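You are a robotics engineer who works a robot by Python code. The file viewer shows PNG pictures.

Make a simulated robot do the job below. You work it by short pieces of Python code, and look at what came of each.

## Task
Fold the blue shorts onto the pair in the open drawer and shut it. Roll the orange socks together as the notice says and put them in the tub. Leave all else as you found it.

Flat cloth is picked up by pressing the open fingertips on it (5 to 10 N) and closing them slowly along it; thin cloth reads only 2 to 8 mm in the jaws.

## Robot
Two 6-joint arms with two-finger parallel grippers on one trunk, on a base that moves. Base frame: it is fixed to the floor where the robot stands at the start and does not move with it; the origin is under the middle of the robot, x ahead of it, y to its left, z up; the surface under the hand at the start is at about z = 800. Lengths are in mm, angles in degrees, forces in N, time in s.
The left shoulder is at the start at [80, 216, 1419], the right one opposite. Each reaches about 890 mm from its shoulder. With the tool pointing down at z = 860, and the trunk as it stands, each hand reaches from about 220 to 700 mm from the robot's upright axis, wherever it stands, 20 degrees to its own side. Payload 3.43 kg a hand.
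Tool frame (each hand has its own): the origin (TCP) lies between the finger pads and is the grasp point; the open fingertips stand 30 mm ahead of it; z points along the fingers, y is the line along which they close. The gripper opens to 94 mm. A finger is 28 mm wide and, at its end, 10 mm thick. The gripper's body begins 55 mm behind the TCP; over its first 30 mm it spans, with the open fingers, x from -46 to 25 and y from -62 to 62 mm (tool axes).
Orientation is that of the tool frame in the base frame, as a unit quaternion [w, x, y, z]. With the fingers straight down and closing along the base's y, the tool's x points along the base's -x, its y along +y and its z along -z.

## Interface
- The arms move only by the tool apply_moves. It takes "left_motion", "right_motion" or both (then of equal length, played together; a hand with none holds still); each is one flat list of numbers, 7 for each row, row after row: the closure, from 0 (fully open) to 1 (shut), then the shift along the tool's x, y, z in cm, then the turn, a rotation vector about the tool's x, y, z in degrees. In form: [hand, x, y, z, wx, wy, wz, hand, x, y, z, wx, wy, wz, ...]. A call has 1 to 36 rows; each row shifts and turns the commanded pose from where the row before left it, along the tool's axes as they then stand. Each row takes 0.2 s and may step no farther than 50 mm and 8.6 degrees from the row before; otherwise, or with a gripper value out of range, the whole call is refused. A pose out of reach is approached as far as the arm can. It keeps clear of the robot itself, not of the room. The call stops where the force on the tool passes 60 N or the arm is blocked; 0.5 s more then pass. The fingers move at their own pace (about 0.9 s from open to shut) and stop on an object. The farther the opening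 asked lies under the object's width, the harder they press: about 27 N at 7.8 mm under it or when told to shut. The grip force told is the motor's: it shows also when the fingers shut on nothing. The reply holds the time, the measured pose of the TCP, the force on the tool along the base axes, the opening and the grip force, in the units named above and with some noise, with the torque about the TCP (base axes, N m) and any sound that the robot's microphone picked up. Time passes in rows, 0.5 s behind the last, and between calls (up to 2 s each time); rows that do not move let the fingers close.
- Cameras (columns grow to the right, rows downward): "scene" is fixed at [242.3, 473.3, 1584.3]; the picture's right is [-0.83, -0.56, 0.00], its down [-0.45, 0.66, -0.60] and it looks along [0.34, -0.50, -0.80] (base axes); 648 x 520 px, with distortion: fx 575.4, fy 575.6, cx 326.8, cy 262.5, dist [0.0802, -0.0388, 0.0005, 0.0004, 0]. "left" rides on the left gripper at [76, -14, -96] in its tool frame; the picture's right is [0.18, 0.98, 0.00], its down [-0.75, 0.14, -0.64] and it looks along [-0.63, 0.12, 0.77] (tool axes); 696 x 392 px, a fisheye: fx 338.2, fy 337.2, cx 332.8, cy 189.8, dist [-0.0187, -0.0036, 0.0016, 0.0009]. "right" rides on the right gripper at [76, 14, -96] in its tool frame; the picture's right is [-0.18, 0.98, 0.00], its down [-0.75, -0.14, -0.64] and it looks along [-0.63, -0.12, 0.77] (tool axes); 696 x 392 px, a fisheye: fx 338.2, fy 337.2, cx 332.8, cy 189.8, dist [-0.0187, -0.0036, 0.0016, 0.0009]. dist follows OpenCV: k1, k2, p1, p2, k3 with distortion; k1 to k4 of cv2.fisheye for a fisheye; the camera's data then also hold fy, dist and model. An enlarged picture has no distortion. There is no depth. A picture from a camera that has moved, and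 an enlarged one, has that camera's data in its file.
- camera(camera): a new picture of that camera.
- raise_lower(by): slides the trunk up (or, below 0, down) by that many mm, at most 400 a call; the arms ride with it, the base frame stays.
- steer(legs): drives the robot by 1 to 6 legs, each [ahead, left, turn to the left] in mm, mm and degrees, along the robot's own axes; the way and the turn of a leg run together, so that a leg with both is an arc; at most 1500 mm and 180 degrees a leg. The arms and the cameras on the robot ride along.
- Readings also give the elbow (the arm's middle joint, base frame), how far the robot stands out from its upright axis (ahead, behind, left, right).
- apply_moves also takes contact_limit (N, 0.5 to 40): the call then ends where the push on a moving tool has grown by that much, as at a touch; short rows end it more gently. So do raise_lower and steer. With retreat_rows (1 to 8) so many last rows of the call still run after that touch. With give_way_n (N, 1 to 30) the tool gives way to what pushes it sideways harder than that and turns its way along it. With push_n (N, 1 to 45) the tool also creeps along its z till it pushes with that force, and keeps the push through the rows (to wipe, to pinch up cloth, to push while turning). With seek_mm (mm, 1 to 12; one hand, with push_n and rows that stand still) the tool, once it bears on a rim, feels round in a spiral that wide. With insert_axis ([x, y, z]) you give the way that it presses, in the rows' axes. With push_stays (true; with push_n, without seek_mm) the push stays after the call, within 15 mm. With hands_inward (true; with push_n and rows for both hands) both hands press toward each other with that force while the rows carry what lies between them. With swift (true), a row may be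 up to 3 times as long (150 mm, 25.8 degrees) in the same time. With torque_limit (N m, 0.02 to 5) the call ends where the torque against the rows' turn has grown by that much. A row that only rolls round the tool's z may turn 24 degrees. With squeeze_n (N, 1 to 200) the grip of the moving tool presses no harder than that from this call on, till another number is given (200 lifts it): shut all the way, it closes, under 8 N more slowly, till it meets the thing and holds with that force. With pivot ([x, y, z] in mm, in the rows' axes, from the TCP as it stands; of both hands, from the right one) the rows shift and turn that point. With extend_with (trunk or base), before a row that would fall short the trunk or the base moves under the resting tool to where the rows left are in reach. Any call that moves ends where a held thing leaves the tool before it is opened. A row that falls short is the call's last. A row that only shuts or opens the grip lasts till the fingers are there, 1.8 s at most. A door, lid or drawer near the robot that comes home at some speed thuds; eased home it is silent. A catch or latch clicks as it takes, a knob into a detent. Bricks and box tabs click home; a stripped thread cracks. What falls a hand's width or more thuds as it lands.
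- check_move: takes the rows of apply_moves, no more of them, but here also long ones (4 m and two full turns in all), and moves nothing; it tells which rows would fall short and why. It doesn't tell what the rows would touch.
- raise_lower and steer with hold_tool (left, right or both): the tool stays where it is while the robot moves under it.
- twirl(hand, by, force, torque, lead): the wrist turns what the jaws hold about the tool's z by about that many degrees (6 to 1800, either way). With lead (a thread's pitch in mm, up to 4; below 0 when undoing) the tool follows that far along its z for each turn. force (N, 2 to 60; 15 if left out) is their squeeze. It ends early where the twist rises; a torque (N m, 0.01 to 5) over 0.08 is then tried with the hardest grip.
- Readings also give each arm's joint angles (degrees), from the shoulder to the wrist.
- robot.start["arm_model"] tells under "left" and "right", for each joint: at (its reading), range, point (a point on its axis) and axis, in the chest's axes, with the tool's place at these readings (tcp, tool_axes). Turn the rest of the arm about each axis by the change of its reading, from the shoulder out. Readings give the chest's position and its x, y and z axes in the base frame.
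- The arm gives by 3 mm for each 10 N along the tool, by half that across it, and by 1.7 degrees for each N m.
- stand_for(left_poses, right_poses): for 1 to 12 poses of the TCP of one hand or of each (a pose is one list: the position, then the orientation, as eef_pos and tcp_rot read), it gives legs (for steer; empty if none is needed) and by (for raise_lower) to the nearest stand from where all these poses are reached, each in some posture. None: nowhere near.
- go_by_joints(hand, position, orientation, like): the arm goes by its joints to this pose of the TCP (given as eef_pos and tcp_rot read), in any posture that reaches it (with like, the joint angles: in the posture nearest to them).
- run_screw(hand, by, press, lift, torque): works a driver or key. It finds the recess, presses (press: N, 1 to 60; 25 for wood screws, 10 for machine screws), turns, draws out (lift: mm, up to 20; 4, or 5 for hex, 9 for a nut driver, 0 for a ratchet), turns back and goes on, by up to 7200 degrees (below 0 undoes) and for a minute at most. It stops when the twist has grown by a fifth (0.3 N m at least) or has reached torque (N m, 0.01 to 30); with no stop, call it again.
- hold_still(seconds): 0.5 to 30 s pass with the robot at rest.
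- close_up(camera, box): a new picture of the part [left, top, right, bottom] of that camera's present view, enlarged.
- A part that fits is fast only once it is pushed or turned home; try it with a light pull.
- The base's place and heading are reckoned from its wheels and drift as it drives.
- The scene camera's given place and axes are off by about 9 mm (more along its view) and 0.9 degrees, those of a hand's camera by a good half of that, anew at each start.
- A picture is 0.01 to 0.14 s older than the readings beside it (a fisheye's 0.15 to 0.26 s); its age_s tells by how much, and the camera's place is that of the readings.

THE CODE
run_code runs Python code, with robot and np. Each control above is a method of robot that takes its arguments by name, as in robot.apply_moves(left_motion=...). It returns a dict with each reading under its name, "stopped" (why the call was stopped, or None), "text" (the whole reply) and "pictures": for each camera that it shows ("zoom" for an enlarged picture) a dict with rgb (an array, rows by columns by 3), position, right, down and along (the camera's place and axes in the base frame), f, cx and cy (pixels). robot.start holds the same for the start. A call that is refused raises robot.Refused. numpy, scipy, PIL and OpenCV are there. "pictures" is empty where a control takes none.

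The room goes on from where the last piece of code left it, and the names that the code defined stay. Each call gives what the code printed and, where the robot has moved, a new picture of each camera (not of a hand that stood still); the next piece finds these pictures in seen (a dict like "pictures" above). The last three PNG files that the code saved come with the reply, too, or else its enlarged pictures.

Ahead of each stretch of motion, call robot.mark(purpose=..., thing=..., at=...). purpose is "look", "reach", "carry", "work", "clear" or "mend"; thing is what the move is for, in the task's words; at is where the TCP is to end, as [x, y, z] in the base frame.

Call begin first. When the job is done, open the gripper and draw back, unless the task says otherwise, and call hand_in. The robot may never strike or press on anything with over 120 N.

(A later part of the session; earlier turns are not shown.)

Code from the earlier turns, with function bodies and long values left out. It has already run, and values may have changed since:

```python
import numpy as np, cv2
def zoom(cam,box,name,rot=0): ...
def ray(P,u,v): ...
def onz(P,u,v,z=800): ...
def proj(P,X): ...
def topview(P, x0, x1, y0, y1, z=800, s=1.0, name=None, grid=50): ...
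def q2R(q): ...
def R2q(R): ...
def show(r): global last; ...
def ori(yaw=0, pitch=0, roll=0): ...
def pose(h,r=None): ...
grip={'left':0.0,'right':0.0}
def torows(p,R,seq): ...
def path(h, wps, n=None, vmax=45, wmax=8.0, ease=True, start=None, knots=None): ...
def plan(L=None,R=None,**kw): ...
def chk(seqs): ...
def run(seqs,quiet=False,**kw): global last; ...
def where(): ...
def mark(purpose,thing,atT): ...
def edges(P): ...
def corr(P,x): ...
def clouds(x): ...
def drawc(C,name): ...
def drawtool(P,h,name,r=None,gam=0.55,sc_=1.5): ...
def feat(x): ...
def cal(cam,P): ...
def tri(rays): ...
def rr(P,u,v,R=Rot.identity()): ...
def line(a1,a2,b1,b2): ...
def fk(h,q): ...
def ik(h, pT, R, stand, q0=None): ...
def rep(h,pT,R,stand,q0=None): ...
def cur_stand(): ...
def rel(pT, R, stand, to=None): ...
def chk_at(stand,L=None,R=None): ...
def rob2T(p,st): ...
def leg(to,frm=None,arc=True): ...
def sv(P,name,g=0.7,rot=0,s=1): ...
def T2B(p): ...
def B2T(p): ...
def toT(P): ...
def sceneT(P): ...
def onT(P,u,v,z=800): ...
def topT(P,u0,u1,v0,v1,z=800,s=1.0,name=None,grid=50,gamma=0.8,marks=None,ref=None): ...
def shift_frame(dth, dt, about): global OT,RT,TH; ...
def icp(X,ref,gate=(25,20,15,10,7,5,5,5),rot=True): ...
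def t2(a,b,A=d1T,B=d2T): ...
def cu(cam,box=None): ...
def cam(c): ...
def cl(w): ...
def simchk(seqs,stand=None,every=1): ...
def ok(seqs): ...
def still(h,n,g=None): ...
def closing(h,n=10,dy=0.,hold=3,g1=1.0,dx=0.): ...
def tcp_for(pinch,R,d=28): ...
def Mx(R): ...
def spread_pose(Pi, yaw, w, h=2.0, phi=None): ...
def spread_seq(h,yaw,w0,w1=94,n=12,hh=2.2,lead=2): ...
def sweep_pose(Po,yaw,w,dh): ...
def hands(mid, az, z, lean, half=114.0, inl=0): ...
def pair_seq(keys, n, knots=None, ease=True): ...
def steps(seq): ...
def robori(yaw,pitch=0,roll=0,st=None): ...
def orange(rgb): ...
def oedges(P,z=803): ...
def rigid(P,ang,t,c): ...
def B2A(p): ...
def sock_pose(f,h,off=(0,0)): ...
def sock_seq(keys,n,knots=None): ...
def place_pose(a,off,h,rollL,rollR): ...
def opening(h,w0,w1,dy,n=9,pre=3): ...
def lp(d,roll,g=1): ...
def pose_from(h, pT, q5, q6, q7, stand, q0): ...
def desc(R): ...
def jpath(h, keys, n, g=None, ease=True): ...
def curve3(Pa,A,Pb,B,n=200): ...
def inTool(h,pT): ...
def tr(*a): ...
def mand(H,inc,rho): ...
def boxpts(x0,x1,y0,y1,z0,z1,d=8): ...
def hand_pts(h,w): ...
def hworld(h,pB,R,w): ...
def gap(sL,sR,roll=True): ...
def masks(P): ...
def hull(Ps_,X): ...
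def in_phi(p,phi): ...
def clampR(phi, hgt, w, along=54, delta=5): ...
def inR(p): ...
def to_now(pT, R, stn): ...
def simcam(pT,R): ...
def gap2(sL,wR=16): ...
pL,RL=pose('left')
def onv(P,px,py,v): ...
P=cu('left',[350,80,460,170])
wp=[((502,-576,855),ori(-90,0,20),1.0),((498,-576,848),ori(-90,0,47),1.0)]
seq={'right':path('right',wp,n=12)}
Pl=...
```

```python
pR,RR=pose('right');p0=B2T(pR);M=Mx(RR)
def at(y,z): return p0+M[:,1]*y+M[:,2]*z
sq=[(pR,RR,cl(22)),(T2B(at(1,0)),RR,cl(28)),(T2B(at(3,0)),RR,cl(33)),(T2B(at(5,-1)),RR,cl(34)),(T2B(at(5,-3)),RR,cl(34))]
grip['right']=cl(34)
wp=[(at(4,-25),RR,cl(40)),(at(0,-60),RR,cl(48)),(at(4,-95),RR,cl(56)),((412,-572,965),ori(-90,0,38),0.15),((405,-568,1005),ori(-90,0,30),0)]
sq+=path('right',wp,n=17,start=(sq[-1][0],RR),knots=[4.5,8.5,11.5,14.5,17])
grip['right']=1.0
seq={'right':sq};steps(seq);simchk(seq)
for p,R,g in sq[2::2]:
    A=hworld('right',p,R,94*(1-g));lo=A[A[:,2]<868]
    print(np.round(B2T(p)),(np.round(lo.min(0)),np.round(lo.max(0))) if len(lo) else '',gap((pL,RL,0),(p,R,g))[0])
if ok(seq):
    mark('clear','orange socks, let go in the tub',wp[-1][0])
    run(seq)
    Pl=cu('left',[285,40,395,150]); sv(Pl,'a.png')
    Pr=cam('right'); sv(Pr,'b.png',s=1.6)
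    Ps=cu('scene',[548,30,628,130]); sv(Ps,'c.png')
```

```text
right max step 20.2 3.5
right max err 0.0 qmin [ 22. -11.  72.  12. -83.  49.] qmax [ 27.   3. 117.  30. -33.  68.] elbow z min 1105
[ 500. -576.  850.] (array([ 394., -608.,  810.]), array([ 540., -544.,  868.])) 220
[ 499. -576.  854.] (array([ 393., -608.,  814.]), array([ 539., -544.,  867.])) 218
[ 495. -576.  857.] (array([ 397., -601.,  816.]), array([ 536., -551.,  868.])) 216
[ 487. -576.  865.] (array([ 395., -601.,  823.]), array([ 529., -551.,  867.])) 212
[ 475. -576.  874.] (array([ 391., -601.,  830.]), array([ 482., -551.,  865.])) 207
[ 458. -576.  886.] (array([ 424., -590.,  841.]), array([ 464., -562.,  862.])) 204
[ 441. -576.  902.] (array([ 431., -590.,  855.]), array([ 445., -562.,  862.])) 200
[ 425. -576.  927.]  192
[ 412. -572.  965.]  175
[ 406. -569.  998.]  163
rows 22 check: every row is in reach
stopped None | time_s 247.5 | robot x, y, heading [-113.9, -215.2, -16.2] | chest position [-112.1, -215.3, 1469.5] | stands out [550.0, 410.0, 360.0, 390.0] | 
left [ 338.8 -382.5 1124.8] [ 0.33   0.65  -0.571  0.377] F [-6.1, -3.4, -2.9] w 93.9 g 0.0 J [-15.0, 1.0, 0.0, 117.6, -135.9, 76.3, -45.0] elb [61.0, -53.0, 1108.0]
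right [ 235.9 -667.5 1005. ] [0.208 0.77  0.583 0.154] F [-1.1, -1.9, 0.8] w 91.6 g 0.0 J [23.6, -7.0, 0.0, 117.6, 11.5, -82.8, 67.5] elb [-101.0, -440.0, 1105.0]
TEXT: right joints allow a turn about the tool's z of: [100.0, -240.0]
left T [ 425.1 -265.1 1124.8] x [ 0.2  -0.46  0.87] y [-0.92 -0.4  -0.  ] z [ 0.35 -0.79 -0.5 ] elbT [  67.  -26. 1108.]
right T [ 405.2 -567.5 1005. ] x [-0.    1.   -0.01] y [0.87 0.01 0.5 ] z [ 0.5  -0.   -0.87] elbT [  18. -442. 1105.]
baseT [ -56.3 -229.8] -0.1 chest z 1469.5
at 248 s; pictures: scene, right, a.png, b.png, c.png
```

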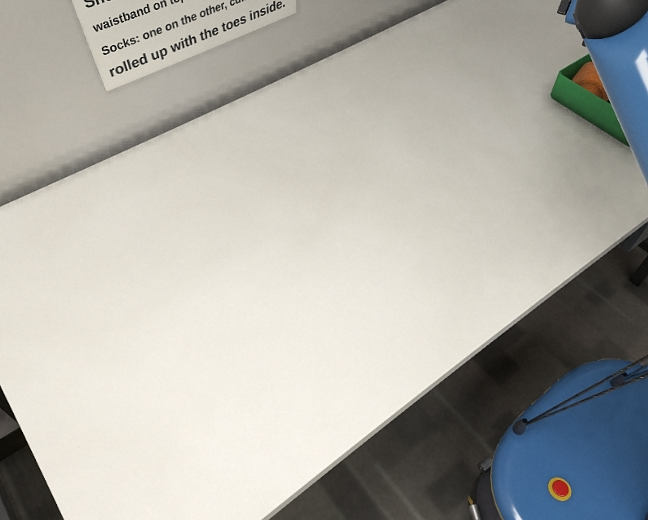

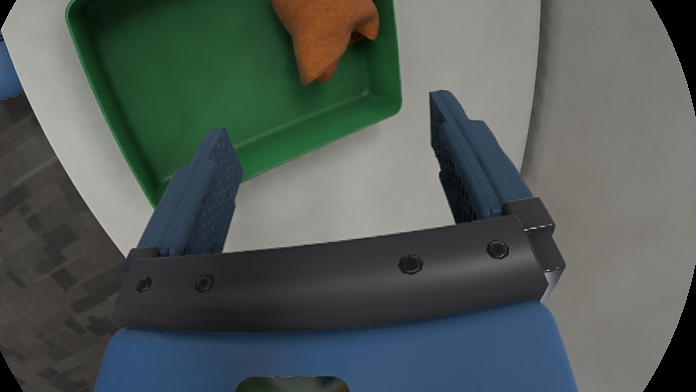

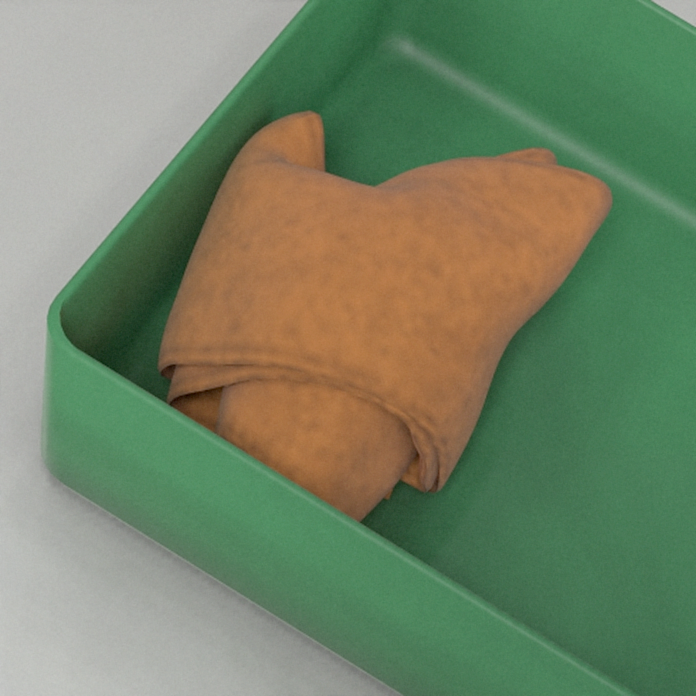

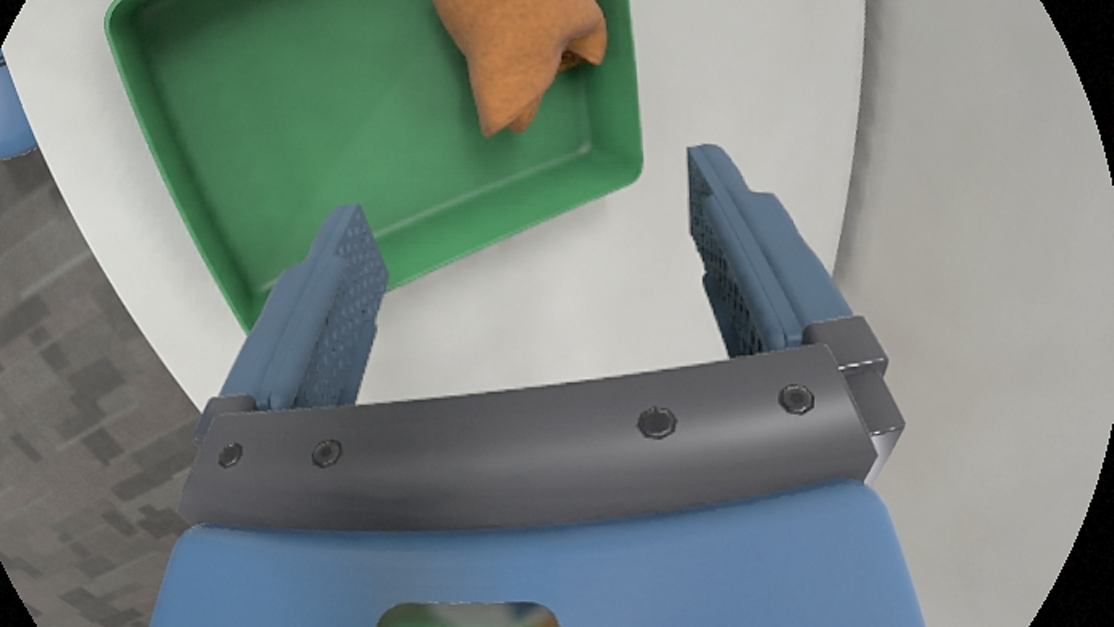

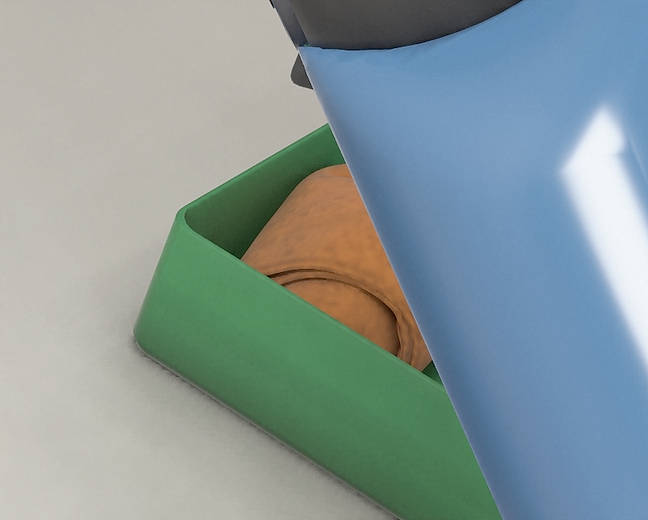

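```python
Pl0=Pl
r=robot.hold_still(seconds=4);show(r)
Pl=cu('left',[285,40,395,150]); sv(Pl,'a.png')
Pr=cu('right',[260,0,400,100]); sv(Pr,'b.png',g=0.55)
print('change',np.abs(cv2.GaussianBlur(masks(Pl)[0].astype(np.float32),(5,5),0)-cv2.GaussianBlur(masks(Pl0)[0].astype(np.float32),(5,5),0)).sum()/masks(Pl)[0].sum())
Pr0=cam('right')
for a,b in [((612,195),(489,136)),((553,155),(519,132)),((318,114),(601,64))]:
    p,e=tr((Pl,a),(Pr0,np.array(b)/1.6));print(np.round(p),np.round(e,1))
topT(cu('left',[270,0,500,200]),290,600,-680,-430,z=830,s=2.2,name='c.png')
```

```text
stopped None | time_s 251.5 | robot x, y, heading [-113.9, -215.2, -16.2] | chest position [-112.3, -215.3, 1469.5] | stands out [550.0, 410.0, 360.0, 390.0] | 
left [ 338.7 -382.4 1124.9] [ 0.33   0.65  -0.571  0.377] F [-5.8, -3.7, -2.6] w 93.9 g 0.1 J [-15.0, 1.0, 0.0, 117.6, -135.9, 76.3, -45.0] elb [61.0, -53.0, 1108.0]
right [ 235.9 -667.5 1004.8] [0.209 0.77  0.582 0.154] F [0.0, -1.6, 0.2] w 91.6 g 0.0 J [23.6, -7.0, 0.0, 117.6, 11.6, -82.7, 67.4] elb [-101.0, -440.0, 1105.0]
change 0.0033304271721223406
[ 466. -596.  852.] [1.4 1.4]
[ 486. -602.  847.] [1.6 1.6]
[ 545. -579.  844.] [0.1 0.1]
at 252 s; pictures: scene, a.png, b.png, c.png
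```

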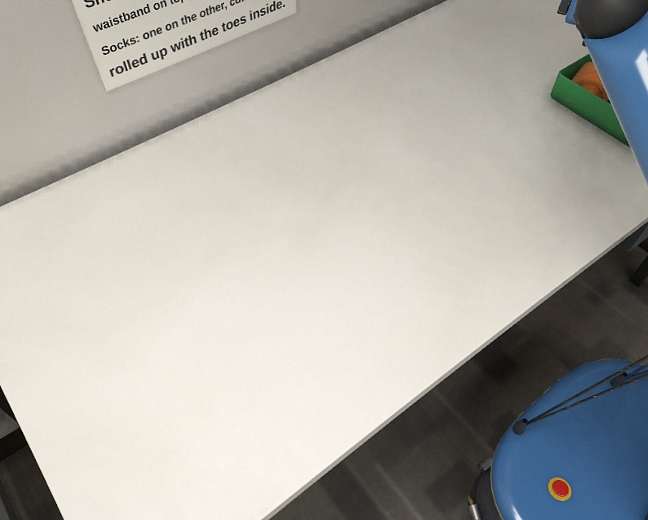

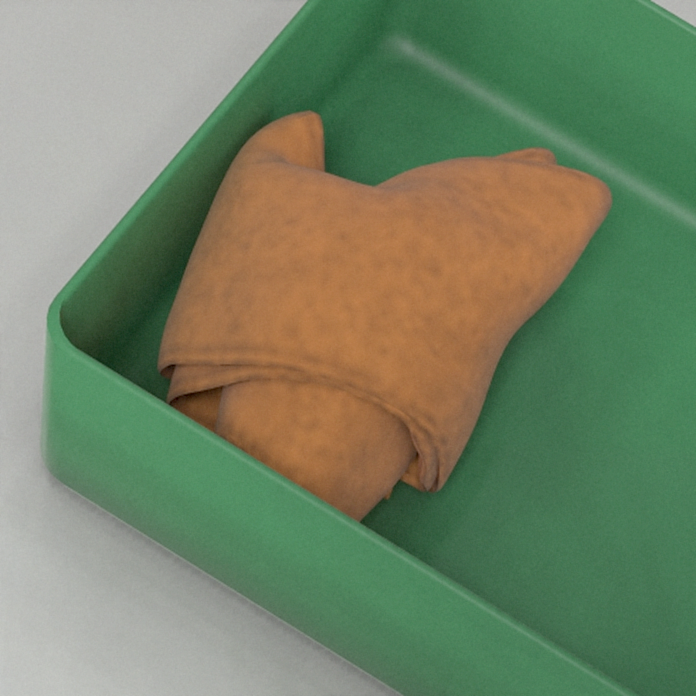

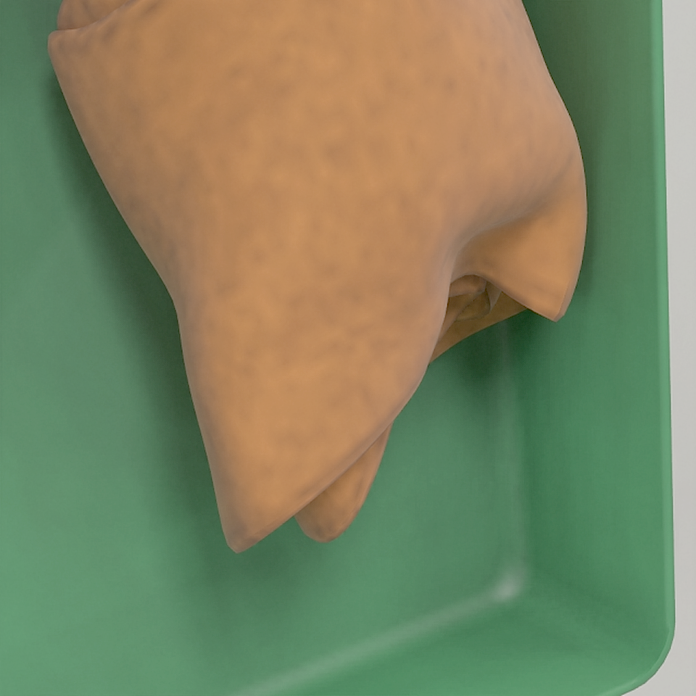

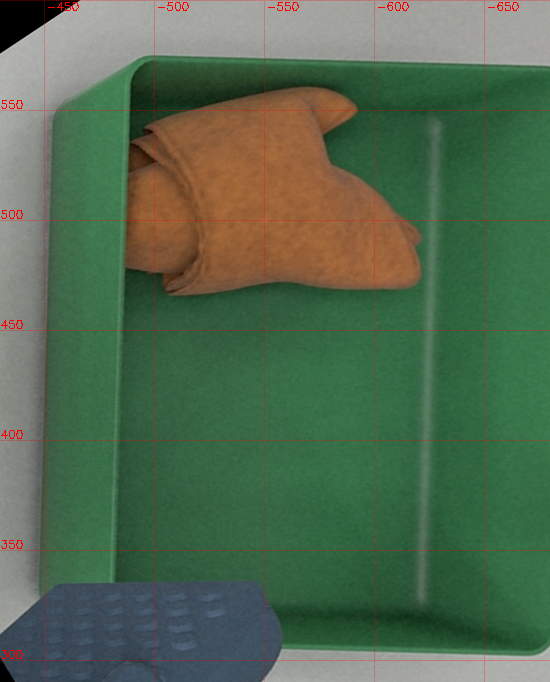

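Request:
hand_in()

```text
Handed in.
```

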